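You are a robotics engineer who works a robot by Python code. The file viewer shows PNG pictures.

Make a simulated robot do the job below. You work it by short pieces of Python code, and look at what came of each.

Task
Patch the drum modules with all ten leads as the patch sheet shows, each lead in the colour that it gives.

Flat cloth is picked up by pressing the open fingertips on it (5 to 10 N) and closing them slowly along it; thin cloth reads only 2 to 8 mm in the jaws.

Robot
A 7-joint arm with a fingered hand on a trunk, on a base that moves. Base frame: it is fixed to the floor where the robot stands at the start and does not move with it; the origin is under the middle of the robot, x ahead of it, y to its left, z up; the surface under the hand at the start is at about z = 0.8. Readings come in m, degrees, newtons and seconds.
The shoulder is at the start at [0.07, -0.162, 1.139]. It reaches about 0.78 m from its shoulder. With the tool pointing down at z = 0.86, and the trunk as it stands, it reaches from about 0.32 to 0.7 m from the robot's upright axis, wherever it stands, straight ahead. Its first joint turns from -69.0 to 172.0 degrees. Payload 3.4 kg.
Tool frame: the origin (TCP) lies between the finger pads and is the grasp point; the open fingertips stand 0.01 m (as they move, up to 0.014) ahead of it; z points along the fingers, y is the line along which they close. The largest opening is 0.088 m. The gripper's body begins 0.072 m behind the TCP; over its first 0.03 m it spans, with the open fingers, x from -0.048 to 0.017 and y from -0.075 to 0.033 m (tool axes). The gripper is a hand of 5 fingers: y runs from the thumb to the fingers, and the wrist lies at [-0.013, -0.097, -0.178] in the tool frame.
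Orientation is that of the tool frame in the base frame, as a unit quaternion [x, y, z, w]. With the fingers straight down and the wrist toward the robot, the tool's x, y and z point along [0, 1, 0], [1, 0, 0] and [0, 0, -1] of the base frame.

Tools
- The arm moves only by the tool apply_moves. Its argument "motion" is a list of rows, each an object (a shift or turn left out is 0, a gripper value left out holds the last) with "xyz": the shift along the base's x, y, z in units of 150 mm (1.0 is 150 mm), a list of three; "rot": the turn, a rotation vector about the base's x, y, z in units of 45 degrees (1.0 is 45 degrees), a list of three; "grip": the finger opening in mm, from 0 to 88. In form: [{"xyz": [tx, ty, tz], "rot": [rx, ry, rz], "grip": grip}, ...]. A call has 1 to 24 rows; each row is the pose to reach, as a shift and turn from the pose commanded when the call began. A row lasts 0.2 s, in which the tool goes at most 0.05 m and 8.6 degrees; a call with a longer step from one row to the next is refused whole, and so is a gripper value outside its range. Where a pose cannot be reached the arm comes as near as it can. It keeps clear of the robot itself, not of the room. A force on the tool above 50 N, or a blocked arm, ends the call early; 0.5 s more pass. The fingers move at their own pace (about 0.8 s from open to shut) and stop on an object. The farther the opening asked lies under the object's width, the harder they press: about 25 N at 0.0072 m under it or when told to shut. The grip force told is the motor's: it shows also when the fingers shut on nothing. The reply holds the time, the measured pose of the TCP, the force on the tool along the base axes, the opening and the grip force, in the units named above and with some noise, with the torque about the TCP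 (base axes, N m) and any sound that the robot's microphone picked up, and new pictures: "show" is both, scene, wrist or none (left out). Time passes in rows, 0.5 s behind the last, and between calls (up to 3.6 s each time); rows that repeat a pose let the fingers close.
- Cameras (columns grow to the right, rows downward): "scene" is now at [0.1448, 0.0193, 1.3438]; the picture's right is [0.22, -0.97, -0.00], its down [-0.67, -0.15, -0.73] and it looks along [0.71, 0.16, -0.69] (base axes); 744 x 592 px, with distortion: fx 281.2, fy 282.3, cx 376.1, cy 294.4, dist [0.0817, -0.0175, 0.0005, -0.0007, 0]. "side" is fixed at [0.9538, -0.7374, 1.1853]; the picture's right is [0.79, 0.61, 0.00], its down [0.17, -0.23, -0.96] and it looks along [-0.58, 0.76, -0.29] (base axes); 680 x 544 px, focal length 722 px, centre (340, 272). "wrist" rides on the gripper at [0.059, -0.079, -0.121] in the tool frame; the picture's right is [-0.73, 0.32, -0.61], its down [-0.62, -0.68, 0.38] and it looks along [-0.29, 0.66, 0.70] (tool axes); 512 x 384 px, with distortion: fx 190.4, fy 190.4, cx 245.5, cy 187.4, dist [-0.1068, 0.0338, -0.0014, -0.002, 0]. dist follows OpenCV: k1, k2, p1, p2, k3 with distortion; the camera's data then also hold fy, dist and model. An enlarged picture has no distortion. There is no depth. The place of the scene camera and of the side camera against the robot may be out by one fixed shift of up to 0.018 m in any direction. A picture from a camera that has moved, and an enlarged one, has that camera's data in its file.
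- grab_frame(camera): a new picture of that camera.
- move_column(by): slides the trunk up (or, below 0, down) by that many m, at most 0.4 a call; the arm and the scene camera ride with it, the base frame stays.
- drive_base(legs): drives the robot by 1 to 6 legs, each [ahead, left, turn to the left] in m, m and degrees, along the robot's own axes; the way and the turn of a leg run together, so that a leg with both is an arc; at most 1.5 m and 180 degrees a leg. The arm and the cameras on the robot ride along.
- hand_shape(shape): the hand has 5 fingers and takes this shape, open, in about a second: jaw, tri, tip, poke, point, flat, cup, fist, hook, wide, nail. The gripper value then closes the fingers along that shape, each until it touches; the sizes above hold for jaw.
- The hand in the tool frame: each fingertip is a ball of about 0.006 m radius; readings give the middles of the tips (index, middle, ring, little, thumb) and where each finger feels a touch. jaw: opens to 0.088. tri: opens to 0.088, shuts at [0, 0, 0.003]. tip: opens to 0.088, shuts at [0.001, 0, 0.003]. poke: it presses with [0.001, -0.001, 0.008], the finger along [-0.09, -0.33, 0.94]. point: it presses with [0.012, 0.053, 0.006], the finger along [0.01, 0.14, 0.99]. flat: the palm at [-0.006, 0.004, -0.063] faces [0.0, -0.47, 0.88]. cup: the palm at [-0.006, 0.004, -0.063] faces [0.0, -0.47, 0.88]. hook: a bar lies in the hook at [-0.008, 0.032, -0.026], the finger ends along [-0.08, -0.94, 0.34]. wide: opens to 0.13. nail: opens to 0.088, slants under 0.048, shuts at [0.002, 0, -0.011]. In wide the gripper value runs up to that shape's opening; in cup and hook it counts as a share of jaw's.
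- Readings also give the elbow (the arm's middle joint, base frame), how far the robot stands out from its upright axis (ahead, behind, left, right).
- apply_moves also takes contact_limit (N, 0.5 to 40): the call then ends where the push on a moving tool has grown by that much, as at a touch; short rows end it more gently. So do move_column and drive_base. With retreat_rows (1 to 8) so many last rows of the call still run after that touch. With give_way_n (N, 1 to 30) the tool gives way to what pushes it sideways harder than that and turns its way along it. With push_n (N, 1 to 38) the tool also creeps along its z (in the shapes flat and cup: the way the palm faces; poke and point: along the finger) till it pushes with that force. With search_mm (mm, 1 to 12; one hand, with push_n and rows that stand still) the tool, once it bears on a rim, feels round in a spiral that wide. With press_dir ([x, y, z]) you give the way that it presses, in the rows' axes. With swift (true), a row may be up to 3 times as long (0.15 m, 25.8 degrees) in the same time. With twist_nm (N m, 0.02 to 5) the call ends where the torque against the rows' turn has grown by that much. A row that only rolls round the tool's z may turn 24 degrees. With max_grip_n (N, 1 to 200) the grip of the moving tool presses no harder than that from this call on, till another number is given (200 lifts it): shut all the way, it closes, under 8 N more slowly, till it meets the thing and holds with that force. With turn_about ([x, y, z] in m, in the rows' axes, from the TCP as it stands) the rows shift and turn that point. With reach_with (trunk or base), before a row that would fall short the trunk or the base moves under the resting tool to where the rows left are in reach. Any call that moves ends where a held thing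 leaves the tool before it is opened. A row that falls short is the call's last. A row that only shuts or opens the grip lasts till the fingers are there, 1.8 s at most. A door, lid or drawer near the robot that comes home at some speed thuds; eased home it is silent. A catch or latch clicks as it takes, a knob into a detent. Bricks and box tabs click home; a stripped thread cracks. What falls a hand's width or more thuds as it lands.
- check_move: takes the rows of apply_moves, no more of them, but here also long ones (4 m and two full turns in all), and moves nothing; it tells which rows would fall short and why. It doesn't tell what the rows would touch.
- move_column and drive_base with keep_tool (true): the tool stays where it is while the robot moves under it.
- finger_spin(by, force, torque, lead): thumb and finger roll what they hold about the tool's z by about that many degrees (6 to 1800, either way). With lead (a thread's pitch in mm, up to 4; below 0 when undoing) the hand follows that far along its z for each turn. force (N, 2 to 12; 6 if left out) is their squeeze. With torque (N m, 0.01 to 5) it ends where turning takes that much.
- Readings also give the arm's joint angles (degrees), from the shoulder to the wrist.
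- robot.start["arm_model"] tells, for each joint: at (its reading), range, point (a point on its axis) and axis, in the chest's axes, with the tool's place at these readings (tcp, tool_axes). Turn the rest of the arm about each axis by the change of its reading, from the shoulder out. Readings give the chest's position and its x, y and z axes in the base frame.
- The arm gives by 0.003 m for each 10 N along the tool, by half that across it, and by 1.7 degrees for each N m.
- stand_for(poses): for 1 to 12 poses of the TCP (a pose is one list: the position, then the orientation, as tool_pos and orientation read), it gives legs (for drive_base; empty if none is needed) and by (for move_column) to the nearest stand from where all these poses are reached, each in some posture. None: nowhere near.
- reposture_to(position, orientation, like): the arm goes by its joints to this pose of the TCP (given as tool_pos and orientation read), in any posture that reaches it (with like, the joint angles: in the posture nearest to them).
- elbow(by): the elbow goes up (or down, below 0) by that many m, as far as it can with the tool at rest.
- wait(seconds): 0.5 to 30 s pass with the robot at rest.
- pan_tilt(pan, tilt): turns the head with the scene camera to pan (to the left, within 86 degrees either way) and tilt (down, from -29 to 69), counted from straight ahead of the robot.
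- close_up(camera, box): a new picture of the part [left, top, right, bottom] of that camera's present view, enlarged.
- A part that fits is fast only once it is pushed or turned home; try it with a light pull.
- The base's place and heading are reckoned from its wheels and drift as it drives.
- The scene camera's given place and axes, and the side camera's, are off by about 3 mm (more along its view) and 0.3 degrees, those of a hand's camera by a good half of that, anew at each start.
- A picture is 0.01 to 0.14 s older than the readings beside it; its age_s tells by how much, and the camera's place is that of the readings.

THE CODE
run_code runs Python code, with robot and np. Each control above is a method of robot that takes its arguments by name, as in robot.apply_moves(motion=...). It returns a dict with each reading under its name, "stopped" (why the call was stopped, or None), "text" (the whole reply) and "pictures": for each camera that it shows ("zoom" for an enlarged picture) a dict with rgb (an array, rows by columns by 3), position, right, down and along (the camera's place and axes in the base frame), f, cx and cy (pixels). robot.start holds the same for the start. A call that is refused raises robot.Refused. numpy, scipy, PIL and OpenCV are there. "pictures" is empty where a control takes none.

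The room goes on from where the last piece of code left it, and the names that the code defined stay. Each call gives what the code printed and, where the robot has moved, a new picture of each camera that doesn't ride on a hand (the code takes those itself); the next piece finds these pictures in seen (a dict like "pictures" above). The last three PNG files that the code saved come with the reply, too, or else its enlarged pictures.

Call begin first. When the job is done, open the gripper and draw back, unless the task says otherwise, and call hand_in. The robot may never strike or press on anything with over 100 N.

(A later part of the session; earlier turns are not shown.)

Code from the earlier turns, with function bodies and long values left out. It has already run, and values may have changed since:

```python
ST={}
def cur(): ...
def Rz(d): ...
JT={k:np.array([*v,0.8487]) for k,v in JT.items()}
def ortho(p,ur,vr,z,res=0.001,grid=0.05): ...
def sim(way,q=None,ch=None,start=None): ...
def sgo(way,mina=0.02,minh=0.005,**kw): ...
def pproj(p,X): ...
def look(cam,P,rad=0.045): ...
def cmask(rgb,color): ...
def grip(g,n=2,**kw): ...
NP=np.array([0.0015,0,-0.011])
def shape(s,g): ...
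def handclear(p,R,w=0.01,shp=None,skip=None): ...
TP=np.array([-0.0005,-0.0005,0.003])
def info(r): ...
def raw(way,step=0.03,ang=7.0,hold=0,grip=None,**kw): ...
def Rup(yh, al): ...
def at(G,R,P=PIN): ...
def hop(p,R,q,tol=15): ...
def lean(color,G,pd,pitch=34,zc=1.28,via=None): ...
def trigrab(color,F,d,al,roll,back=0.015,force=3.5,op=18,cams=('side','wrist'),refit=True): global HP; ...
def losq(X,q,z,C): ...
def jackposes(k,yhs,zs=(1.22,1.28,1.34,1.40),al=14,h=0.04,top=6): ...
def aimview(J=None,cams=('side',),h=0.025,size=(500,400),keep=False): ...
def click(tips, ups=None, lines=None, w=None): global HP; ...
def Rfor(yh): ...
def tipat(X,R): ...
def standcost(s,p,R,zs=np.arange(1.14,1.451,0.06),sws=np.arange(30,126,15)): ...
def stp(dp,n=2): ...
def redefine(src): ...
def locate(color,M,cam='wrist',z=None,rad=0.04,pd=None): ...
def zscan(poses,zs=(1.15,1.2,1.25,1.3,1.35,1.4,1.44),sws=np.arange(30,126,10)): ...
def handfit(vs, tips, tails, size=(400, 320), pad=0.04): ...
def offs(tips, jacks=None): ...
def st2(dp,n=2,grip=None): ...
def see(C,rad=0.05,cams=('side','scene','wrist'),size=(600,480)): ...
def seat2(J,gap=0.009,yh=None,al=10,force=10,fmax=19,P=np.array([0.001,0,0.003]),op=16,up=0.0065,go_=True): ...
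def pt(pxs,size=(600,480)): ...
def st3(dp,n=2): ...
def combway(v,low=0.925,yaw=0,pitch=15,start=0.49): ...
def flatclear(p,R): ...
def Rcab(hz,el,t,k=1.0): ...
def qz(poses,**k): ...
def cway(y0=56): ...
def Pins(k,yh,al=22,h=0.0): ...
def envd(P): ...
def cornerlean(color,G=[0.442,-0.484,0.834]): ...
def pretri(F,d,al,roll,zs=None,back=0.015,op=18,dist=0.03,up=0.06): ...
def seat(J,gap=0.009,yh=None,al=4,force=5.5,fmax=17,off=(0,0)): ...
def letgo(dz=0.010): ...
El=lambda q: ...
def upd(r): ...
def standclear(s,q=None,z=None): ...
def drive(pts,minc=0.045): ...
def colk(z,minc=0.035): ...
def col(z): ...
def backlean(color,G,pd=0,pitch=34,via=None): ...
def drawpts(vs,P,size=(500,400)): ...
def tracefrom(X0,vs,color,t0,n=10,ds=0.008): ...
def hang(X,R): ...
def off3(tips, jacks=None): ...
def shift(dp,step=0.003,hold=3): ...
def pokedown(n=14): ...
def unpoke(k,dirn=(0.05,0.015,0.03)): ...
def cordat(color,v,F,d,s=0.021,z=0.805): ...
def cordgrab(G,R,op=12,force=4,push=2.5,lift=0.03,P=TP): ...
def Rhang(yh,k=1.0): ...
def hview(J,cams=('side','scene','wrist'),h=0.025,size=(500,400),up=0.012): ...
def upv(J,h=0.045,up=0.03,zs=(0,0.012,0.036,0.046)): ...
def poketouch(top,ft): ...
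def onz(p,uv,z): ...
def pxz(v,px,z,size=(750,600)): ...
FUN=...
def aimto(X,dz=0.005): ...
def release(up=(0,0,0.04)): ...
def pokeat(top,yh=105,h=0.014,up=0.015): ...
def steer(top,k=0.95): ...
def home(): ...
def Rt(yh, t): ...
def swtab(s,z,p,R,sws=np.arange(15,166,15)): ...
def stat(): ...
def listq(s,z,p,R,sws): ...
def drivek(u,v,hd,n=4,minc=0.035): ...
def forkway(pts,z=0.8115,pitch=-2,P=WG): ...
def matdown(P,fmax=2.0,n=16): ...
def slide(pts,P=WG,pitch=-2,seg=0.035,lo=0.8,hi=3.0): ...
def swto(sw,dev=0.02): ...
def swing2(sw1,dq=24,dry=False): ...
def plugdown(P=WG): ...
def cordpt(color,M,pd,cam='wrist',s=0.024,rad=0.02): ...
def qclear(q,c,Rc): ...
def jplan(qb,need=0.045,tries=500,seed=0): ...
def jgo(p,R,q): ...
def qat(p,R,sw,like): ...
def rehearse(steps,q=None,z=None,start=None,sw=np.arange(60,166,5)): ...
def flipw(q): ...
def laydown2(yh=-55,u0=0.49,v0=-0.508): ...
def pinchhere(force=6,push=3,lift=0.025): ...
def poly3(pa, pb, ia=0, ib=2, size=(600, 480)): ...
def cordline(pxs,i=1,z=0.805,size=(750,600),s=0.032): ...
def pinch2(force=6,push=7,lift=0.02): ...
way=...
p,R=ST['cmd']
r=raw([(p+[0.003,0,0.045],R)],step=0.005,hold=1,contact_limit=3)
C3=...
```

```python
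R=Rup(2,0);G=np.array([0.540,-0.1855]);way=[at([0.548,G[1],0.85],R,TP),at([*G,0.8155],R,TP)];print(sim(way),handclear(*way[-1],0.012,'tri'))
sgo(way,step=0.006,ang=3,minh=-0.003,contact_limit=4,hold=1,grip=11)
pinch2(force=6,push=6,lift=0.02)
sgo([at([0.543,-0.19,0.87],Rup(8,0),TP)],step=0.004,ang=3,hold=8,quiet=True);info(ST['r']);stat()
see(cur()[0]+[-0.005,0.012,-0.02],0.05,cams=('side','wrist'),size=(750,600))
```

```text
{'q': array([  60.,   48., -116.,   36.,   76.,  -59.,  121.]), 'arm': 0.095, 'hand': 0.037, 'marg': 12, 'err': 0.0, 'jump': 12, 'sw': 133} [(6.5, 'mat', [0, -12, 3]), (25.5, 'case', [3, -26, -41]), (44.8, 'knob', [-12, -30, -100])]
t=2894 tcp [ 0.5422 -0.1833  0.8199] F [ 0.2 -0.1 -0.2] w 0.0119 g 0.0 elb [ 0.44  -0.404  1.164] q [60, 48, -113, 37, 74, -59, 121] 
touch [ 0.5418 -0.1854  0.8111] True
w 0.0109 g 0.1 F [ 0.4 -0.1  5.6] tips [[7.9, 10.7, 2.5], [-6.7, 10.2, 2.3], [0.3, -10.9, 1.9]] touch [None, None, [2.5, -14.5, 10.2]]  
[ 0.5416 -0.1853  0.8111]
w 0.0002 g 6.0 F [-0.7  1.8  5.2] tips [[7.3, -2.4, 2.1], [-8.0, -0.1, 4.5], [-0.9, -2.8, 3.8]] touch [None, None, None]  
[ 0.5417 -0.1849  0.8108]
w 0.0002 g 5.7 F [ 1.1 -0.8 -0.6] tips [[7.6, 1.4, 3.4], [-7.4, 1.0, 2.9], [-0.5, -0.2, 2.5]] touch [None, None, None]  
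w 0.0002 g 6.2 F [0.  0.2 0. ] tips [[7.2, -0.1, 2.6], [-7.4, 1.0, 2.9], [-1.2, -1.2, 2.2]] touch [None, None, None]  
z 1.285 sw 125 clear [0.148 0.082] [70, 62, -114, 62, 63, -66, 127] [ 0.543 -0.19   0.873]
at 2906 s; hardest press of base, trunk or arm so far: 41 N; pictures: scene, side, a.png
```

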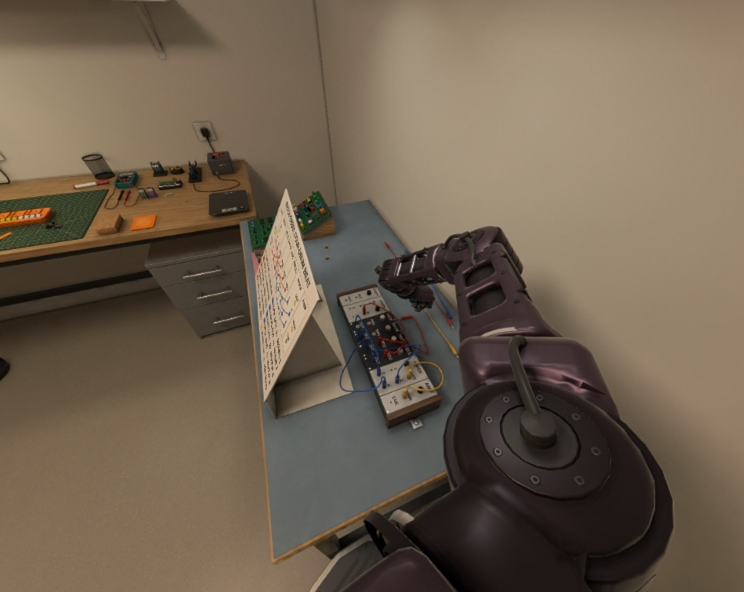

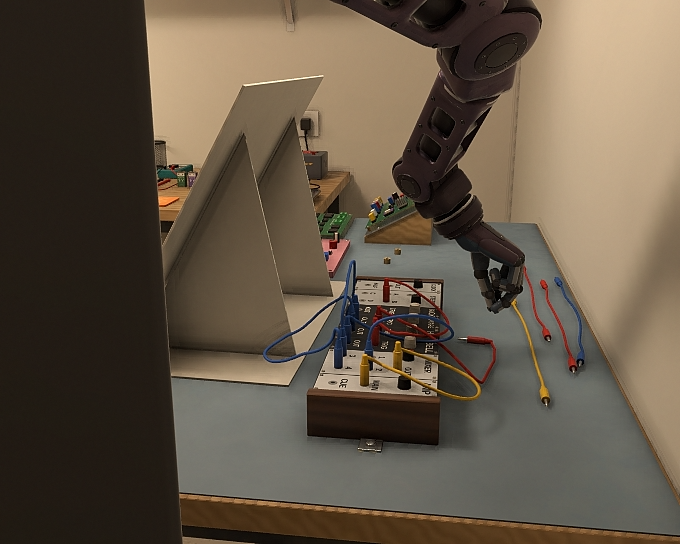

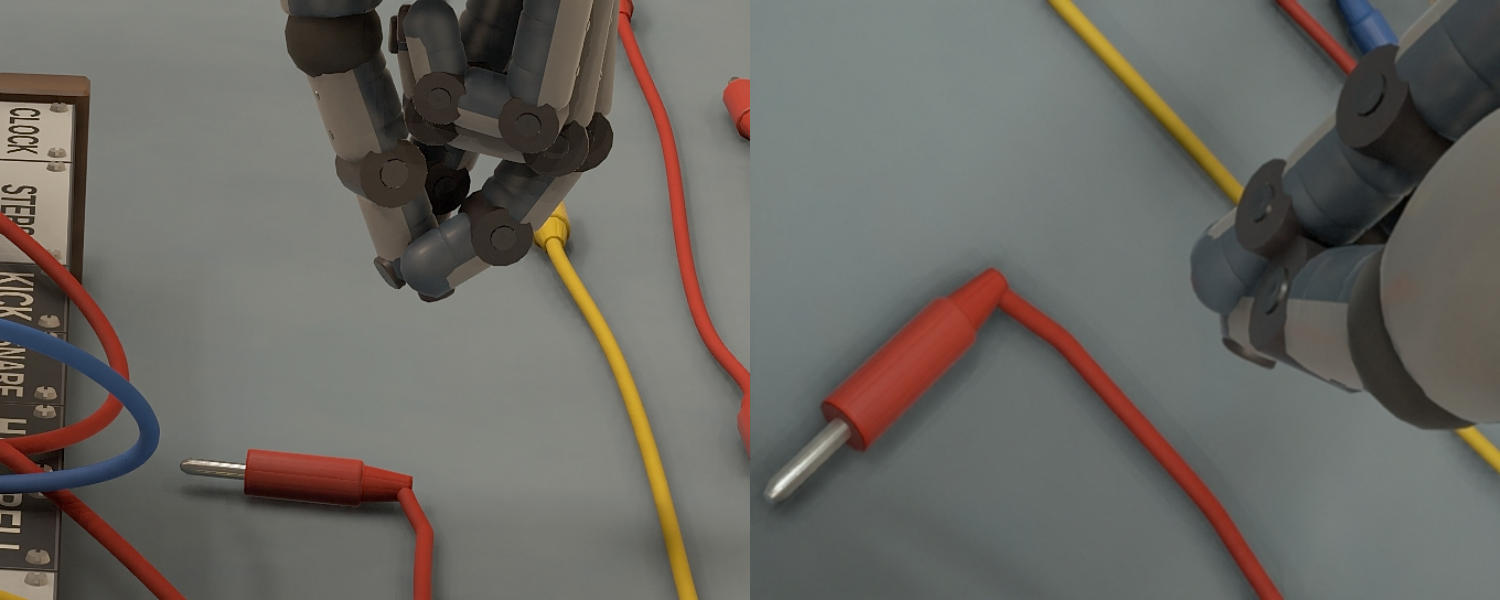

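```python
grip(11,2);_=cordline([(993,288),(1058,338),(1130,415),(1212,510),(1268,595)],s=0.025)
```

```text
[[0.5459, -0.1689, 0.807], [0.5487, -0.1837, 0.805], [0.5478, -0.2027, 0.805], [0.5458, -0.2258, 0.805], [0.5416, -0.2437, 0.805]] [0.    0.015 0.034 0.057 0.076] G [ 0.5482 -0.1936] toward plug 87
at 2909 s; hardest press of base, trunk or arm so far: 41 N; pictures: scene, side
```

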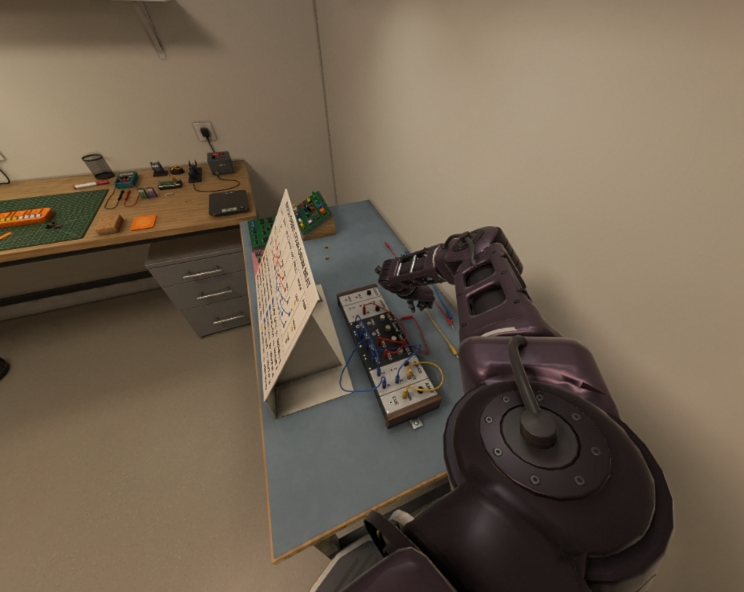

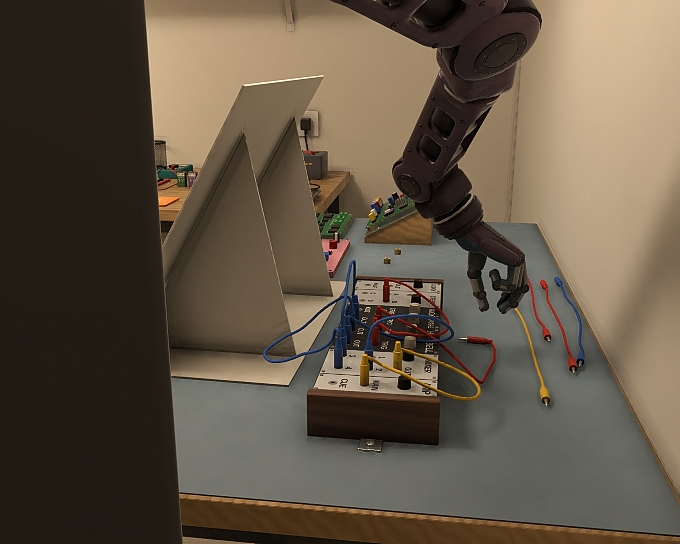

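```python
R=Rup(-2,0);G=np.array([0.547,-0.1955]);way=[at([*G,0.84],R,TP),at([*G,0.8155],R,TP)]
sgo(way,step=0.006,ang=3,minh=-0.003,contact_limit=4,hold=1,grip=11)
pinch2(force=6,push=6,lift=0.02)
sgo([at([0.545,-0.195,0.87],Rup(8,0),TP)],step=0.004,ang=3,hold=8,quiet=True);info(ST['r']);stat()
see(cur()[0]+[-0.005,0.012,-0.02],0.05,cams=('side','wrist'),size=(750,600))
```

```text
t=2912 tcp [ 0.5457 -0.1944  0.8168] F [-0.4  0.6 -0.5] w 0.0079 g 0.1 elb [ 0.445 -0.41   1.164] q [58, 50, -110, 39, 72, -62, 125] 
touch [ 0.5475 -0.1957  0.8119] True
w 0.0114 g 0.0 F [-0.1  0.5  7.4] tips [[6.9, 11.6, 2.7], [-7.1, 10.9, 2.5], [-0.7, -11.0, 1.9]] touch [[7.4, 12.7, 10.3], [-10.8, 8.8, 9.7], [2.6, -14.0, 9.5]]  
[ 0.5473 -0.1959  0.8114]
w 0.0000 g 6.2 F [-0.5  0.9  6.9] tips [[7.2, -2.9, 2.3], [-7.6, 1.4, 4.0], [-0.9, -5.3, 4.0]] touch [None, [-10.4, 0.7, 10.9], None]  
[ 0.5468 -0.1959  0.8122]
w 0.0000 g 6.1 F [-0.4  0.3  0.6] tips [[7.4, -0.4, 3.4], [-7.9, 2.5, 2.7], [-1.1, -1.9, 1.4]] touch [None, None, None]  
w 0.0000 g 6.2 F [0.1 0.4 0.4] tips [[6.9, 1.2, 3.5], [-7.8, 1.1, 3.1], [-0.1, -0.2, 2.6]] touch [None, None, None]  
z 1.286 sw 123 clear [0.146 0.082] [68, 62, -111, 62, 62, -66, 126] [ 0.543 -0.194  0.869]
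at 2924 s; hardest press of base, trunk or arm so far: 41 N; pictures: scene, side, a.png
```

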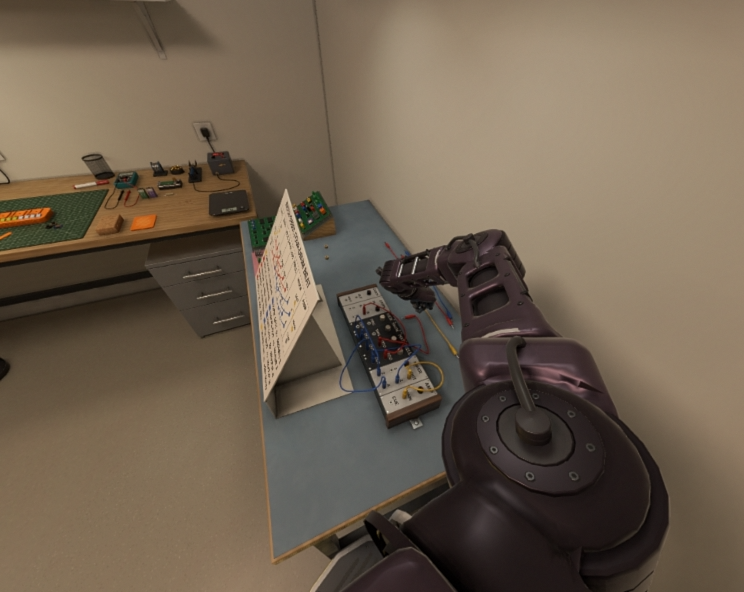

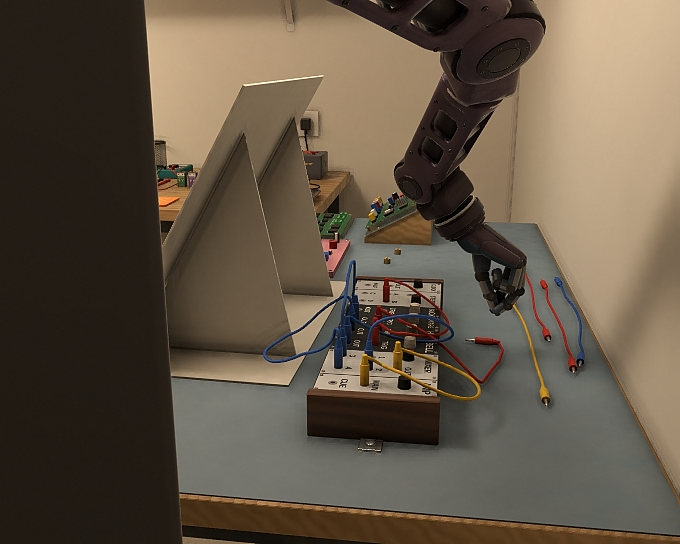

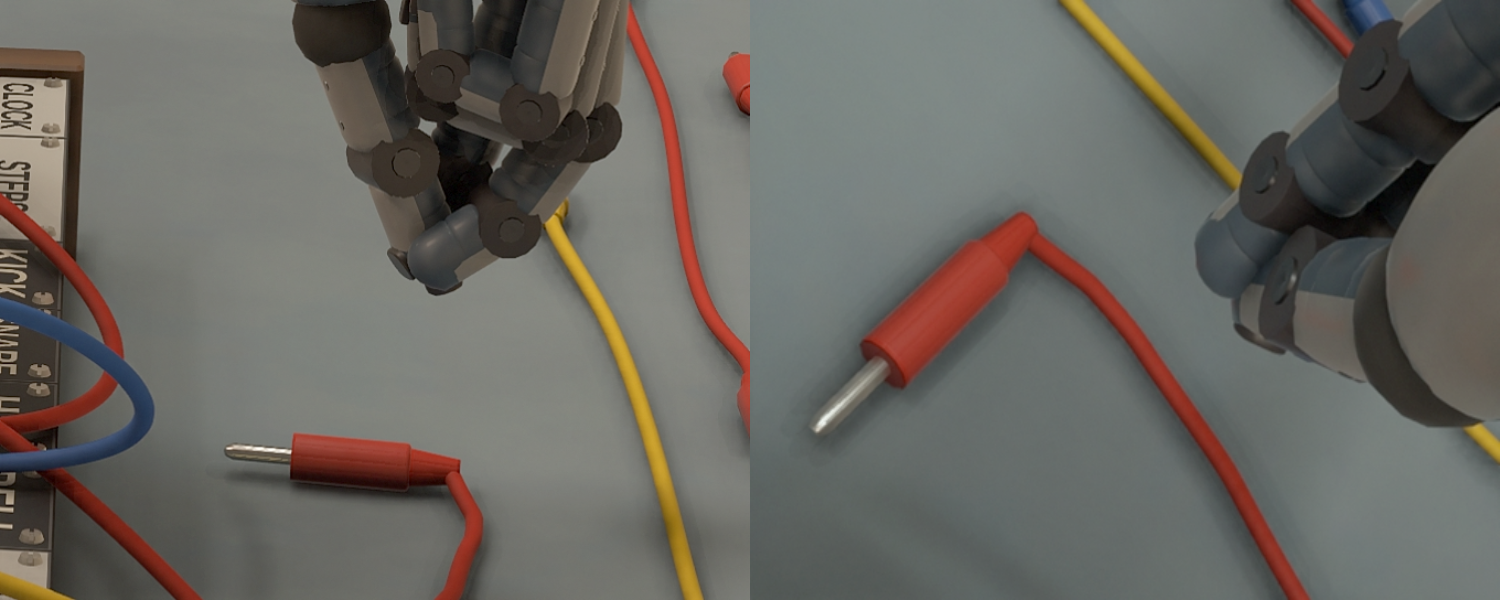

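```python
def cordu(color,G0,cam='side',z=0.805,w=0.018):
    v=look(cam,[*G0,z],0.035);res=0.0004;rad=0.03;O=ortho(v,(G0[0]-rad,G0[0]+rad),(G0[1]-rad,G0[1]+rad),z,res,0);m=cmask(O,color)
    ys,xs=np.nonzero(m);X=np.c_[G0[0]+rad-ys*res,G0[1]+rad-xs*res];k=(abs(X[:,1]-G0[1])<0.007)&(abs(X[:,0]-G0[0])<w)
    a,b=np.polyfit(X[k,1]-G0[1],X[k,0],1);return np.array([b,G0[1]]),np.degrees(np.arctan2(1,a))
def heldq(color):
    p,R=cur();X=p+R@TP;v=look('side',X,0.03);c0=pproj(v,X[None])[0];m=cmask(v['rgb'],color);ys,xs=np.nonzero(m);s=v['f']/((X-v['position'])@v['along'])
    return int((np.hypot(xs-c0[0],ys-c0[1])<0.016*s).sum())
def trypinch(shp,force,push,v0,op=11):
    p,R=ST['cmd'];sgo([at([0.555,v0,0.875],Rup(-5,0),TP)],step=0.008,ang=3,quiet=True);shape(shp,op)
    G,hd=cordu('r',(0.552,v0));print(shp,force,G.round(4),round(hd));R=Rup(float(np.clip(hd-90,-15,20)),0)
    sgo([at([*G,0.84],R,TP),at([*G,0.8155],R,TP)],step=0.008,ang=3,minh=-0.003,hold=1,quiet=True)
    pinch2(force=force,push=push,lift=0.025);a=heldq('r')
    if a>100:
        p,_=ST['cmd'];raw([(p+[0,0,0.035],R)],step=0.004,hold=12);info(ST['r'])
    b=heldq('r');print('red near tips',a,b);return b>100
ok=trypinch('tri',2,3,-0.206)
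if not ok: ok=trypinch('tip',4,3,-0.206)
see(cur()[0]+[-0.005,0.012,-0.02],0.05,cams=('side','wrist'),size=(750,600))
```

```text
tri 2 [ 0.5569 -0.206 ] 78
touch [ 0.5567 -0.2046  0.8114] True
w 0.0088 g 0.1 F [0.7 0.3 3.3] tips [[7.7, 12.0, 3.1], [-7.9, 12.3, 3.1], [0.7, -12.1, 3.6]] touch [None, None, [3.2, -14.4, 10.6]]  
[ 0.5567 -0.205   0.8119]
w 0.0000 g 2.1 F [-0.6  0.6  3.1] tips [[8.0, 1.8, 3.3], [-7.3, 4.3, 4.1], [0.0, -4.9, 3.5]] touch [None, None, [3.0, -7.6, 10.1]]  
[ 0.5564 -0.2069  0.8117]
w 0.0000 g 1.9 F [-0.1 -0.1  0.4] tips [[6.7, 2.0, 3.0], [-7.3, 2.7, 3.0], [-0.4, -2.9, 3.3]] touch [None, None, None]  
w 0.0000 g 2.0 F [-0.2 -0.3 -0.5] tips [[6.7, 2.0, 3.0], [-7.3, 2.7, 3.0], [-0.4, -2.9, 3.3]] touch [None, None, None]  
red near tips 1615 0
tip 4 [ 0.5685 -0.206 ] 82
touch [ 0.5692 -0.2054  0.8114] True
w 0.0125 g 0.1 F [-0.4 -0.2  3.1] tips [[0.8, 10.4, 3.0], [0.7, -11.8, 2.6]] touch [[3.3, 13.4, 10.2], None]  
[ 0.5694 -0.2055  0.8111]
w 0.0000 g 4.1 F [-1.   1.3  2.2] tips [[2.0, 1.9, 3.1], [0.1, -5.2, 3.2]] touch [None, None]  
[ 0.5687 -0.2054  0.8116]
w 0.0000 g 3.8 F [0.5 0.5 0. ] tips [[2.6, 1.1, 2.2], [-0.8, -5.2, 2.9]] touch [None, None]  
red near tips 38 38
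at 2955 s; hardest press of base, trunk or arm so far: 41 N; pictures: scene, side, a.png
```

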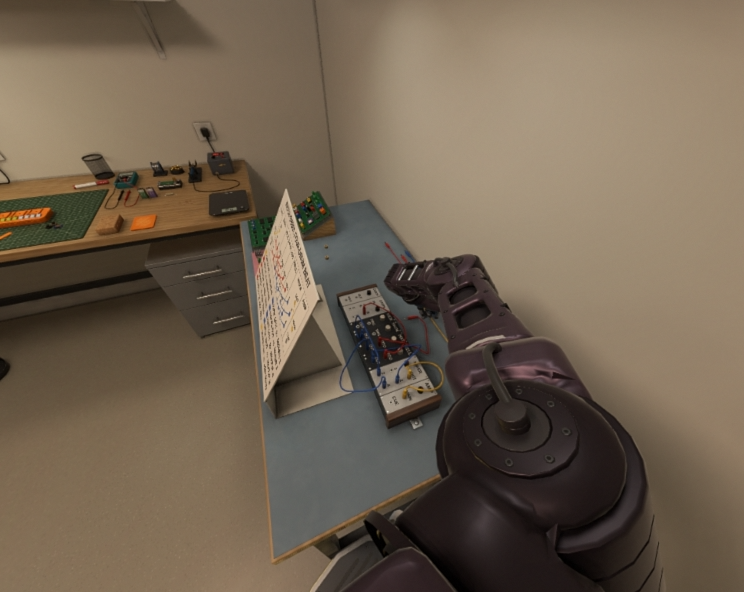

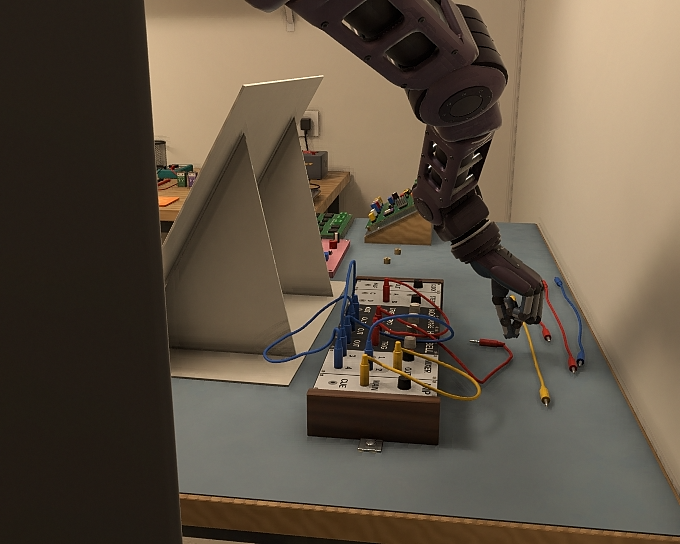

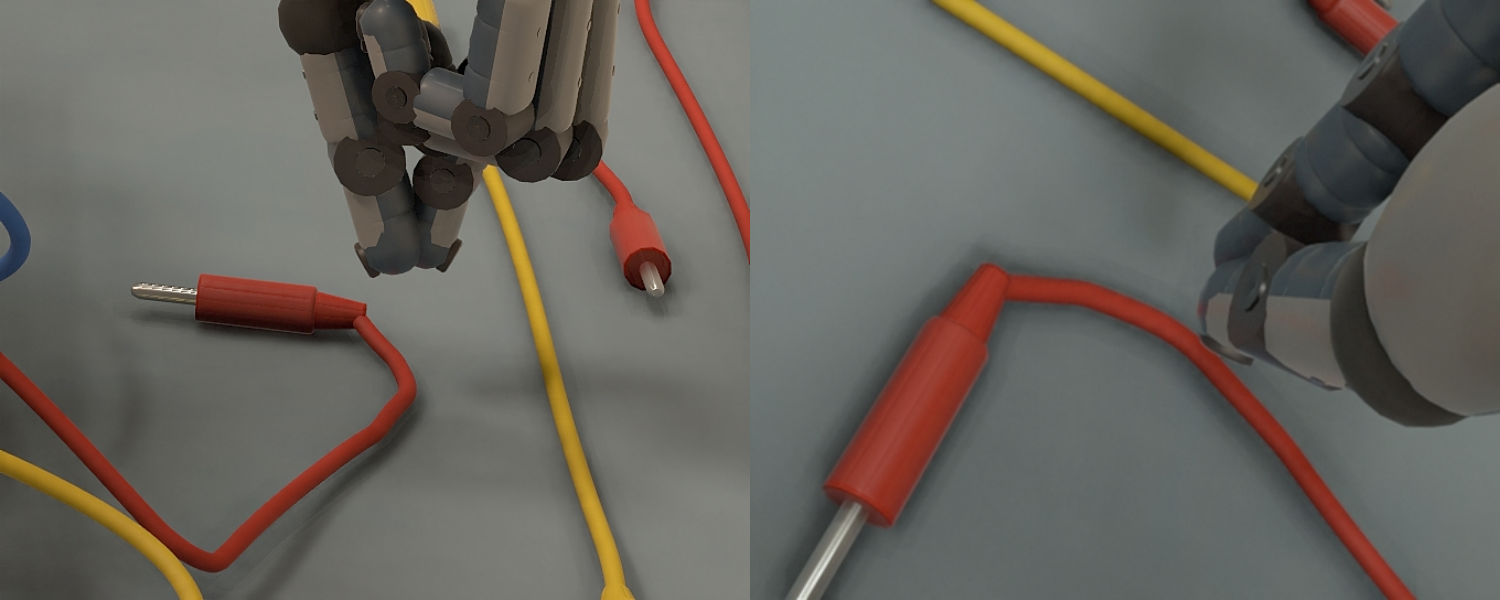

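```python
print(NP)
sgo([at([0.56,-0.20,0.875],Rup(-5,0),TP)],step=0.008,ang=3,quiet=True);r=shape('nail',14);info(r)
see([0.56,-0.195,0.81],0.045,cams=('side','wrist'),size=(750,600))
print([n for n in FUN if 'nail' in n.lower() or 'grab' in n.lower() or 'pick' in n.lower()])
```

```text
[ 0.0015  0.     -0.011 ]
w 0.0135 g 0.2 F [-0.4  0.5 -0.6] tips [[2.8, 12.6, -9.8], [1.7, -14.5, -11.8]] touch [None, None]  
['Rpick', 'nailgrab', 'tipgrab', 'trigrab', 'tipgrab2', 'flatgrab', 'pickroll', 'pickgrasp', 'cordgrab']
at 2962 s; hardest press of base, trunk or arm so far: 41 N; pictures: scene, side, a.png
```

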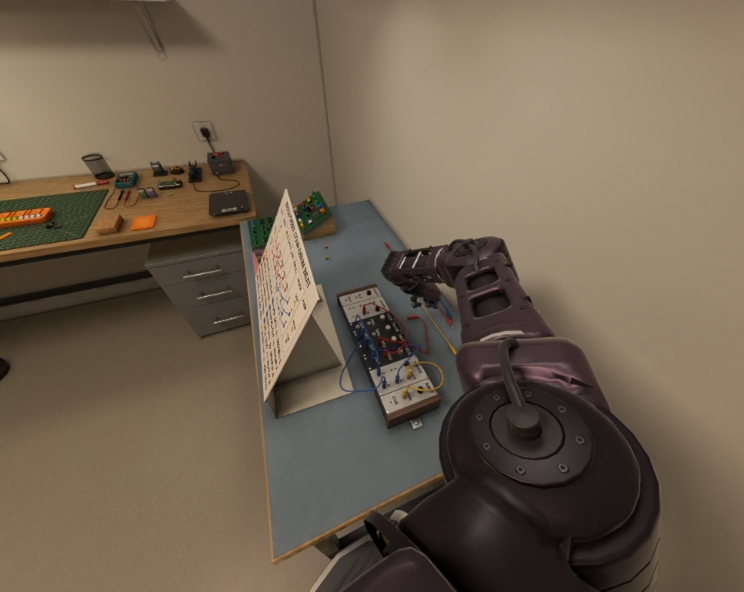

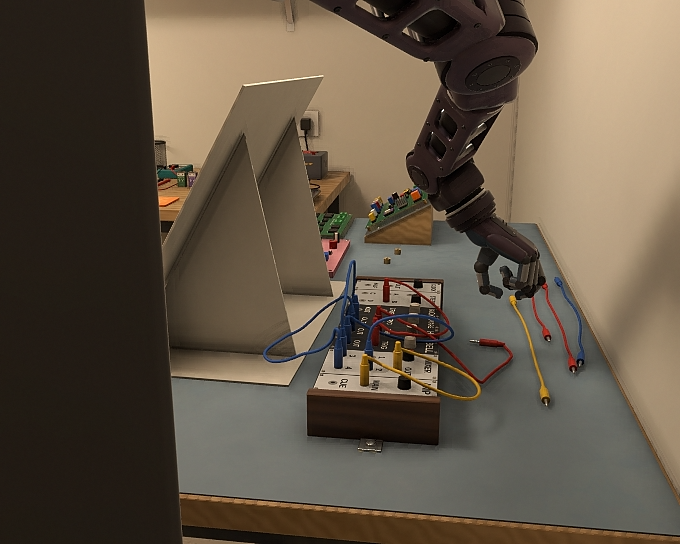

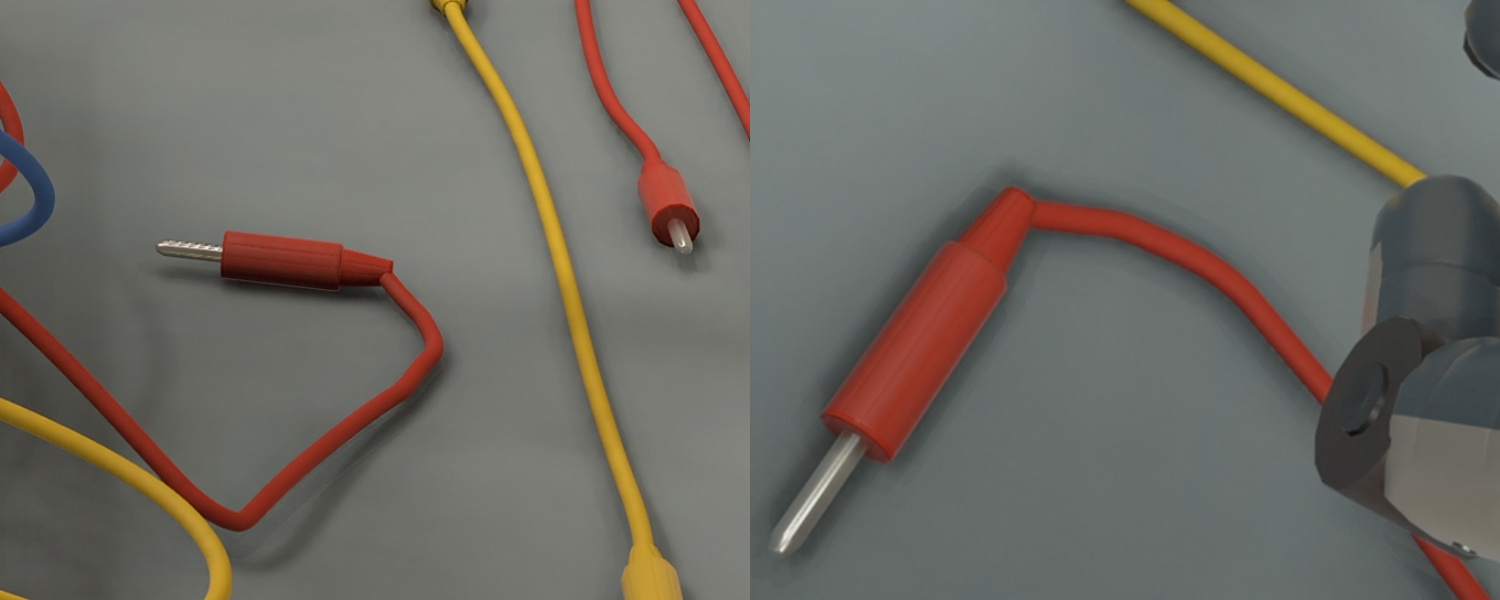

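```python
shape('tri',12);sgo([at([0.555,-0.30,0.90],Rup(-10,0),TP)],step=0.01,ang=3,quiet=True,hold=2)
see([0.55,-0.24,0.81],0.06)
```

```text
at 2969 s; hardest press of base, trunk or arm so far: 41 N; pictures: scene, side, a.png
```

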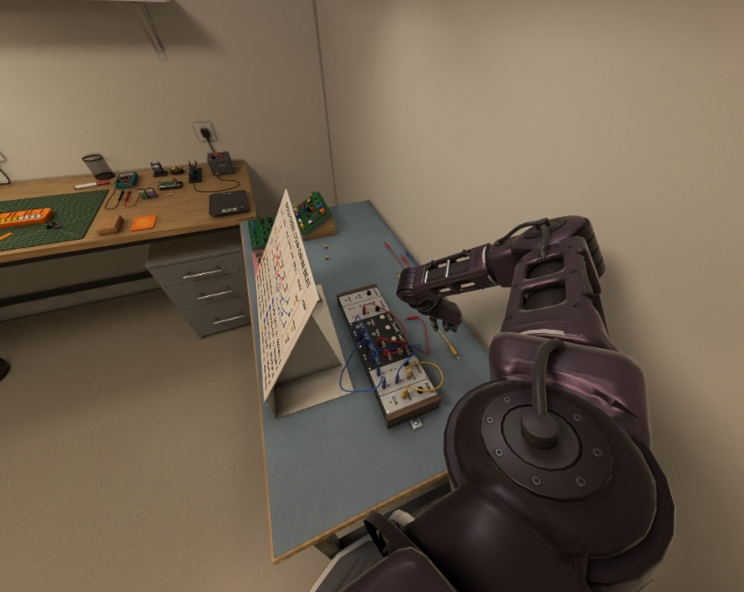

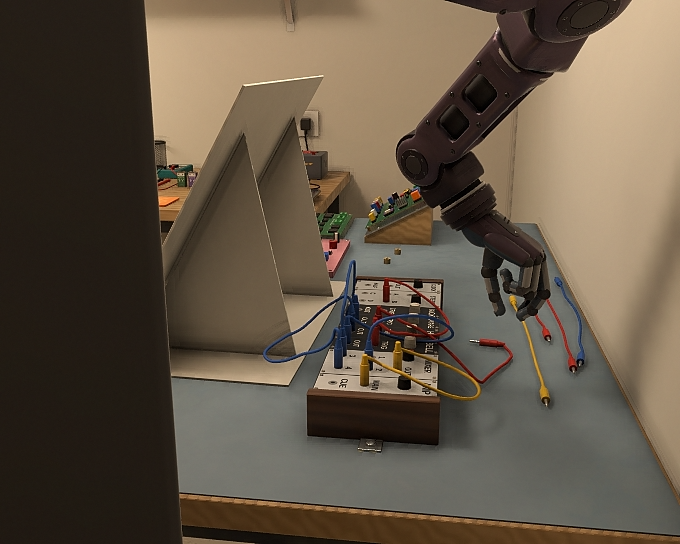

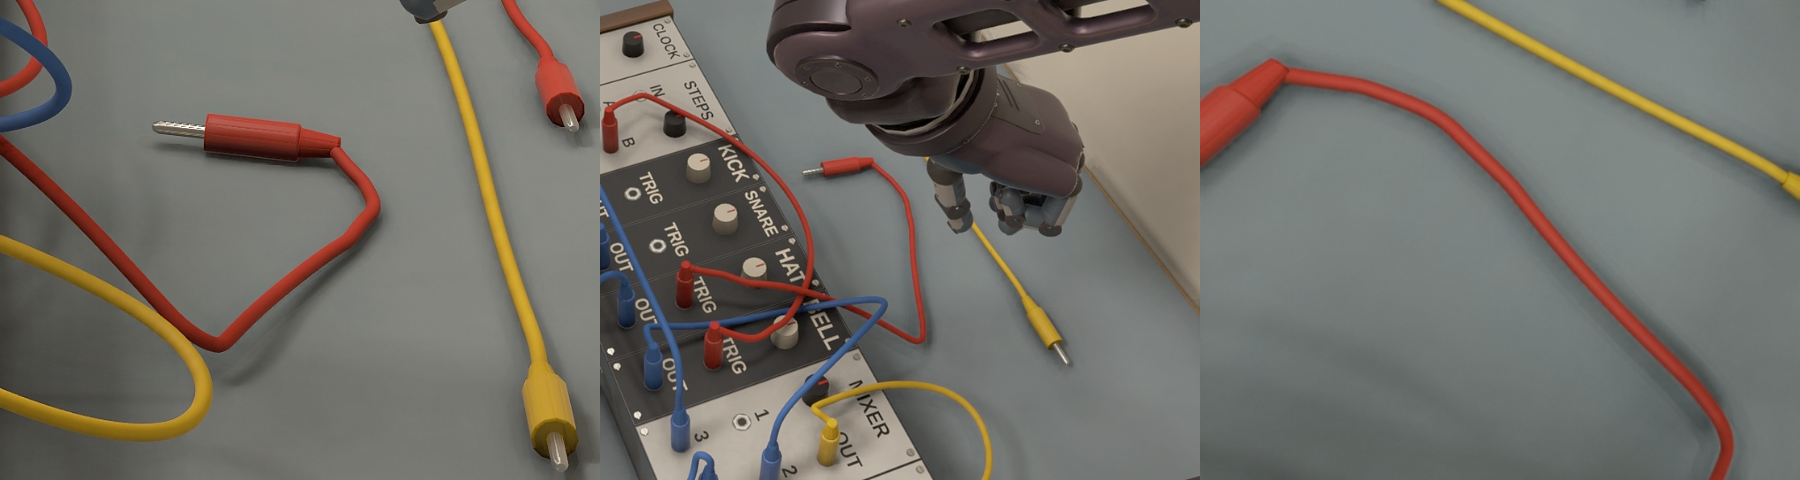

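```python
sd=[(337,151),(356,173),(369,190),(374,209),(352,238),(310,264),(270,296),(240,325),(221,345)]
C3=poly3([(1285,74),(1360,86),(1445,122),(1510,186),(1560,245),(1620,310),(1680,372),(1722,430)],sd,2,0)
print(np.r_[0,np.cumsum(np.linalg.norm(np.diff(C3,axis=0),axis=1))].round(3))
print(pt([(352,238),(913,240),(1510,186)]),pt([(221,345),(922,341),(1725,440)]),pt([(374,209),(910,208),(1450,126)]))
print('yellow on mat',pt([(541,362),(1025,298),(1787,178)]))
```

```text
[ 0.5698 -0.1746  0.7843] [0. 0.]
[ 0.5656 -0.1936  0.8103] [0. 0.]
[ 0.5684 -0.2128  0.805 ] [0. 0.]
[ 0.5603 -0.2338  0.8063] [0. 0.]
[ 0.5515 -0.2513  0.8081] [0. 0.]
[ 0.5423 -0.2719  0.8098] [0. 0.]
[ 0.5337 -0.2928  0.8108] [0. 0.]
[ 0.5264 -0.3088  0.8124] [2.1 2.1]
[0.    0.032 0.053 0.075 0.095 0.117 0.14  0.158]
(array([ 0.5609, -0.2353,  0.8062]), array([3.2, 3.5, 1.6])) (array([ 0.5252, -0.3095,  0.8134]), array([3.2, 1. , 3. ])) (array([ 0.5686, -0.2152,  0.8072]), array([1.7, 1.4, 1.5]))
yellow on mat (array([ 0.5974, -0.304 ,  0.811 ]), array([1.5, 0.7, 1.2]))
at 2969 s; hardest press of base, trunk or arm so far: 41 N; pictures: none, as the robot has not moved
```

```python
R=Rup(-18,0);G=np.array([0.5435,-0.269]);way=[at([G[0]+0.004,G[1],0.86],R,TP),at([*G,0.83],R,TP),at([*G,0.8155],R,TP)];print(sim(way))
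sgo(way,step=0.006,ang=3,minh=-0.003,contact_limit=4,hold=1,grip=12)
pinch2(force=5,push=3,lift=0.02);print(heldq('r'))
sgo([at([0.545,-0.245,0.90],Rup(0,0),TP)],step=0.004,ang=3,hold=8,quiet=True);info(ST['r']);stat();print(heldq('r'))
see(cur()[0]+[-0.005,0.025,-0.035],0.07,cams=('side','wrist'),size=(750,600))
```

```text
{'q': array([  59.,   60., -111.,   61.,   73.,  -71.,  148.]), 'arm': 0.095, 'hand': 0.037, 'marg': 2, 'err': 0.0, 'jump': 11, 'sw': 128}
t=2973 tcp [ 0.5438 -0.2693  0.8175] F [ 0.5 -1.   0.7] w 0.0116 g 0.0 elb [ 0.491 -0.423  1.19 ] q [61, 60, -113, 62, 73, -71, 150] 
touch [ 0.544  -0.2673  0.8106] True
w 0.0119 g 0.1 F [0.4 0.9 4.8] tips [[7.5, 11.8, 3.2], [-6.9, 12.1, 3.0], [0.1, -13.1, 2.9]] touch [None, [-11.8, 10.1, 9.9], [3.3, -15.9, 10.0]]  
[ 0.5438 -0.267   0.8102]
w 0.0003 g 5.5 F [1.2 0.9 4. ] tips [[7.1, 0.4, 3.4], [-7.8, 3.7, 5.0], [-0.7, -5.8, 3.8]] touch [None, [-8.0, 2.0, 12.0], None]  
[ 0.5436 -0.2687  0.8127]
w 0.0003 g 4.9 F [0.2 1.1 0.4] tips [[7.2, -0.9, 1.6], [-7.8, 3.7, 5.0], [-1.0, -5.6, 4.9]] touch [None, None, None]  
957
w 0.0003 g 4.5 F [ 1.1  0.3 -0.5] tips [[7.2, -0.9, 1.6], [-7.8, 3.7, 5.0], [-1.0, -3.8, 4.6]] touch [None, None, None]  
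z 1.284 sw 119 clear [0.105 0.108] [73, 72, -111, 81, 60, -77, 138] [ 0.545 -0.243  0.902]
1666
at 2985 s; hardest press of base, trunk or arm so far: 41 N; pictures: scene, side, a.png
```

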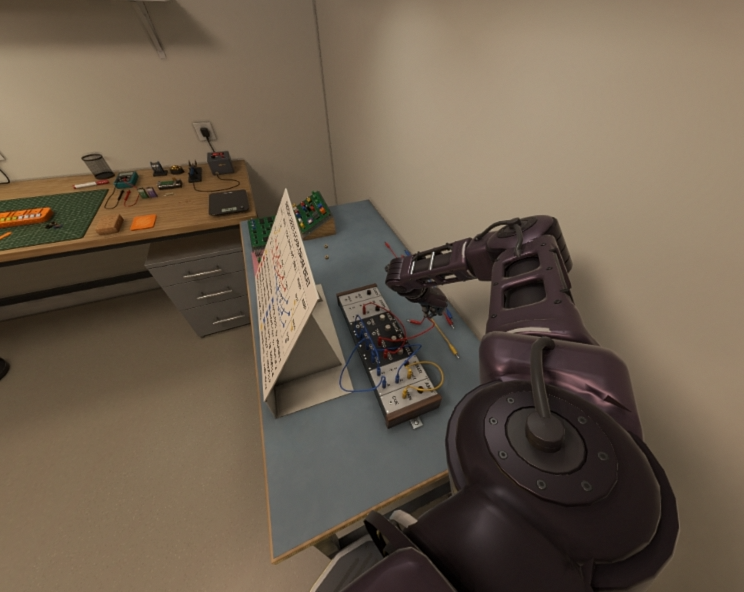

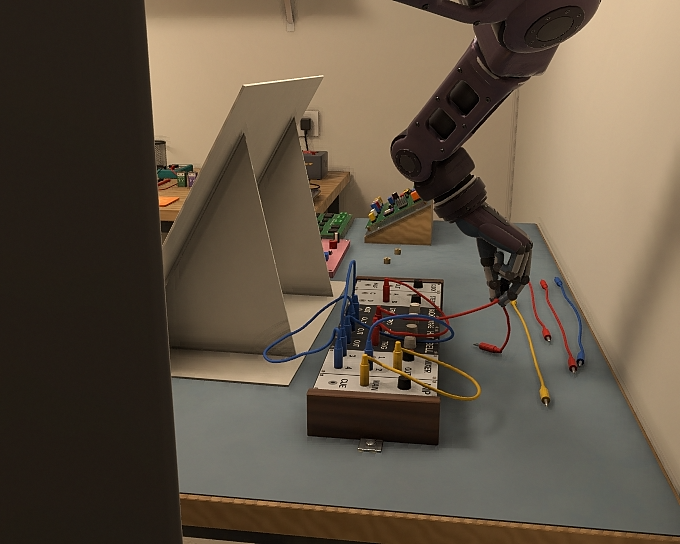

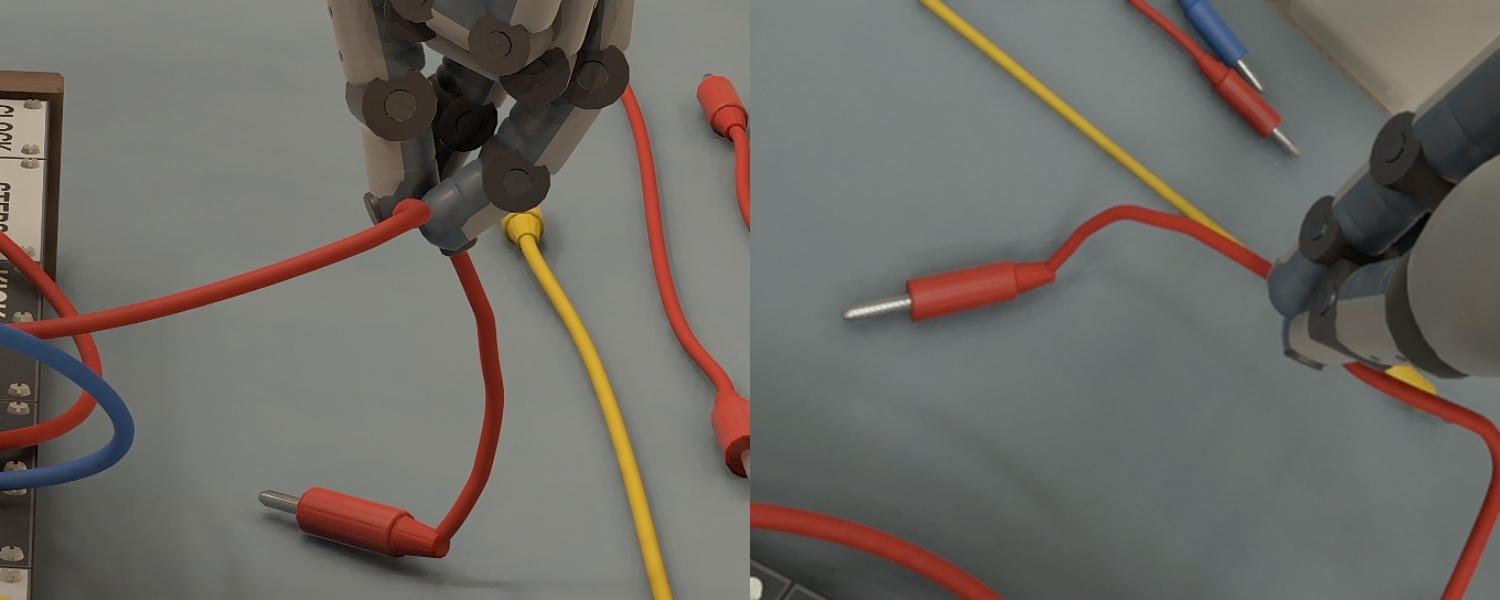

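```python
sgo([at([0.535,-0.245,0.91],Rup(22,0),TP)],step=0.004,ang=2.5,quiet=True);col(1.33);print(heldq('r'))
sgo([at([0.522,-0.245,0.965],Rup(28,0),TP)],step=0.004,ang=2.5,quiet=True);col(1.37);stat();print(heldq('r'));info(ST['r'])
see(cur()[0]+[-0.02,0.02,-0.08],0.10,cams=('side','scene'),size=(750,600))
```

```text
2161
z 1.368 sw 116 clear [0.076 0.133] [77, 80, -113, 97, 44, -71, 124] [ 0.522 -0.245  1.009]
1913
w 0.0003 g 5.2 F [-1.2  0.4 -0.2] tips [[7.2, -0.9, 1.6], [-7.8, 3.7, 5.0], [-1.0, -3.8, 4.6]] touch [None, None, None]
at 2992 s; hardest press of base, trunk or arm so far: 41 N; pictures: scene, side, a.png
```

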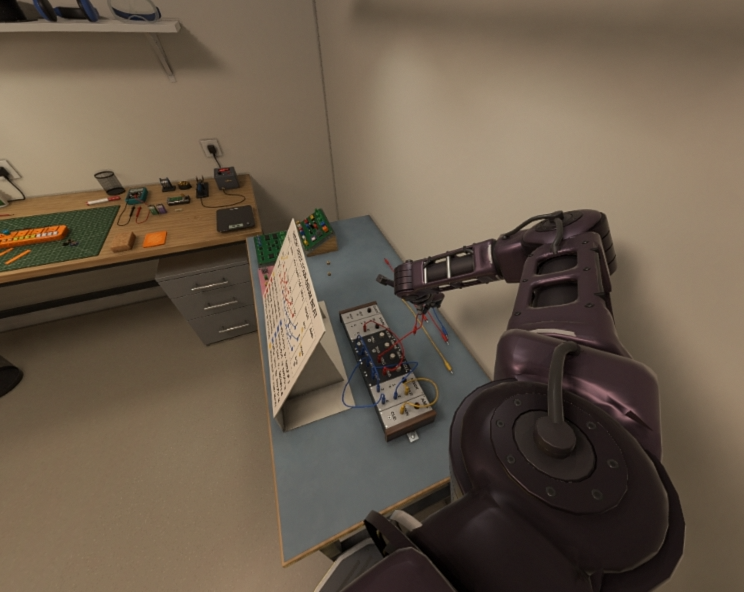

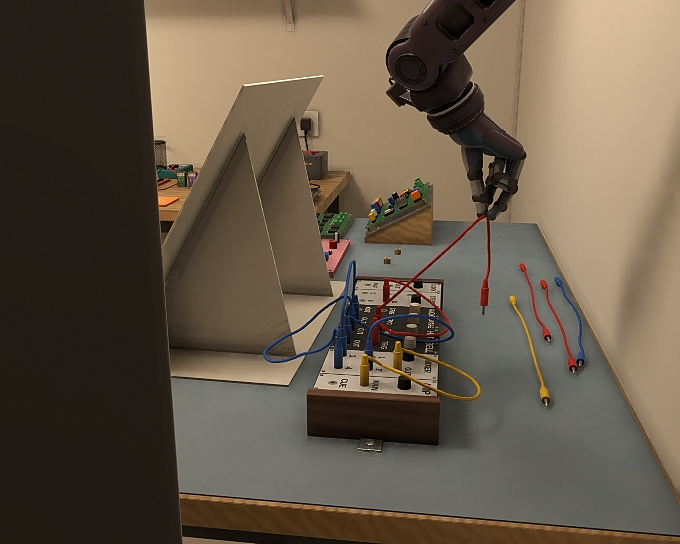

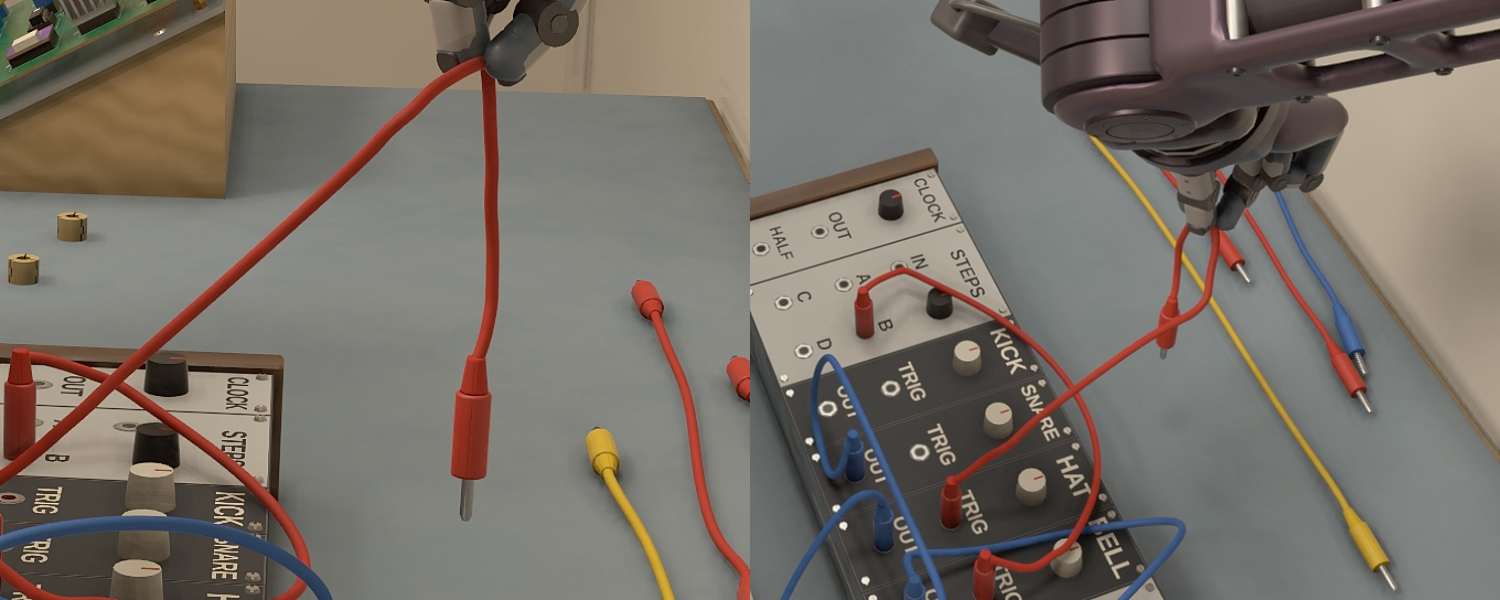

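```python
X,res=pt([(466,520),(1163,359)],(750,600));p,R=cur();o=X-(p+R@TP);print(X,res,o)
J=JT['D'];rot=lambda a:Rz(a)@o
z=0.879-o[2]
way=[at([*(np.array([0.47,-0.205])-rot(12)[:2]),z],Rup(40,0),TP),at([*(np.array([0.41,-0.185])-rot(27)[:2]),z-0.004],Rup(55,0),TP),at([*(J[:2]+[0.004,-0.002]-rot(40)[:2]),z-0.012],Rup(68,0),TP)]
print([w[0].round(3) for w in way],[round(np.linalg.norm(w[0]-JT['H_T']-[0,0,0.031]),3) for w in way],sim(way),handclear(*way[-1],0.0,'tri'))
sgo(way,step=0.005,ang=2.5,hold=5,minh=0.012);stat();print(heldq('r'));hview(J,h=0.035,up=0.02)
```

```text
[ 0.5301 -0.2195  0.8648] [0.2 0.2] [ 0.0081  0.0257 -0.1412]
[array([ 0.468, -0.231,  1.023]), array([ 0.414, -0.211,  1.019]), array([ 0.379, -0.162,  1.011])] [np.float64(0.161), np.float64(0.147), np.float64(0.163)] {'q': array([  79.,   65., -113.,   89.,   41.,  -55.,   99.]), 'arm': 0.053, 'hand': 0.015, 'marg': 9, 'err': 0.0, 'jump': 5, 'sw': 113} [(11.2, 'sheet', [62, -86, -129]), (120.3, 'B', [-8, 9, 3]), (125.1, 'S_O', [0, -10, 3])]
t=3001 tcp [ 0.3799 -0.1617  1.0118] F [-0.3 -0.5  0.5] w 0.0003 g 5.2 elb [ 0.503 -0.416  1.334] q [81, 65, -115, 89, 41, -55, 100] 
z 1.369 sw 114 clear [0.054 0.015] [81, 65, -115, 89, 41, -55, 100] [ 0.38  -0.162  1.012]
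1699
side [249 335] scene [257 287] wrist [205 231]
at 3001 s; hardest press of base, trunk or arm so far: 41 N; pictures: scene, side, a.png
```

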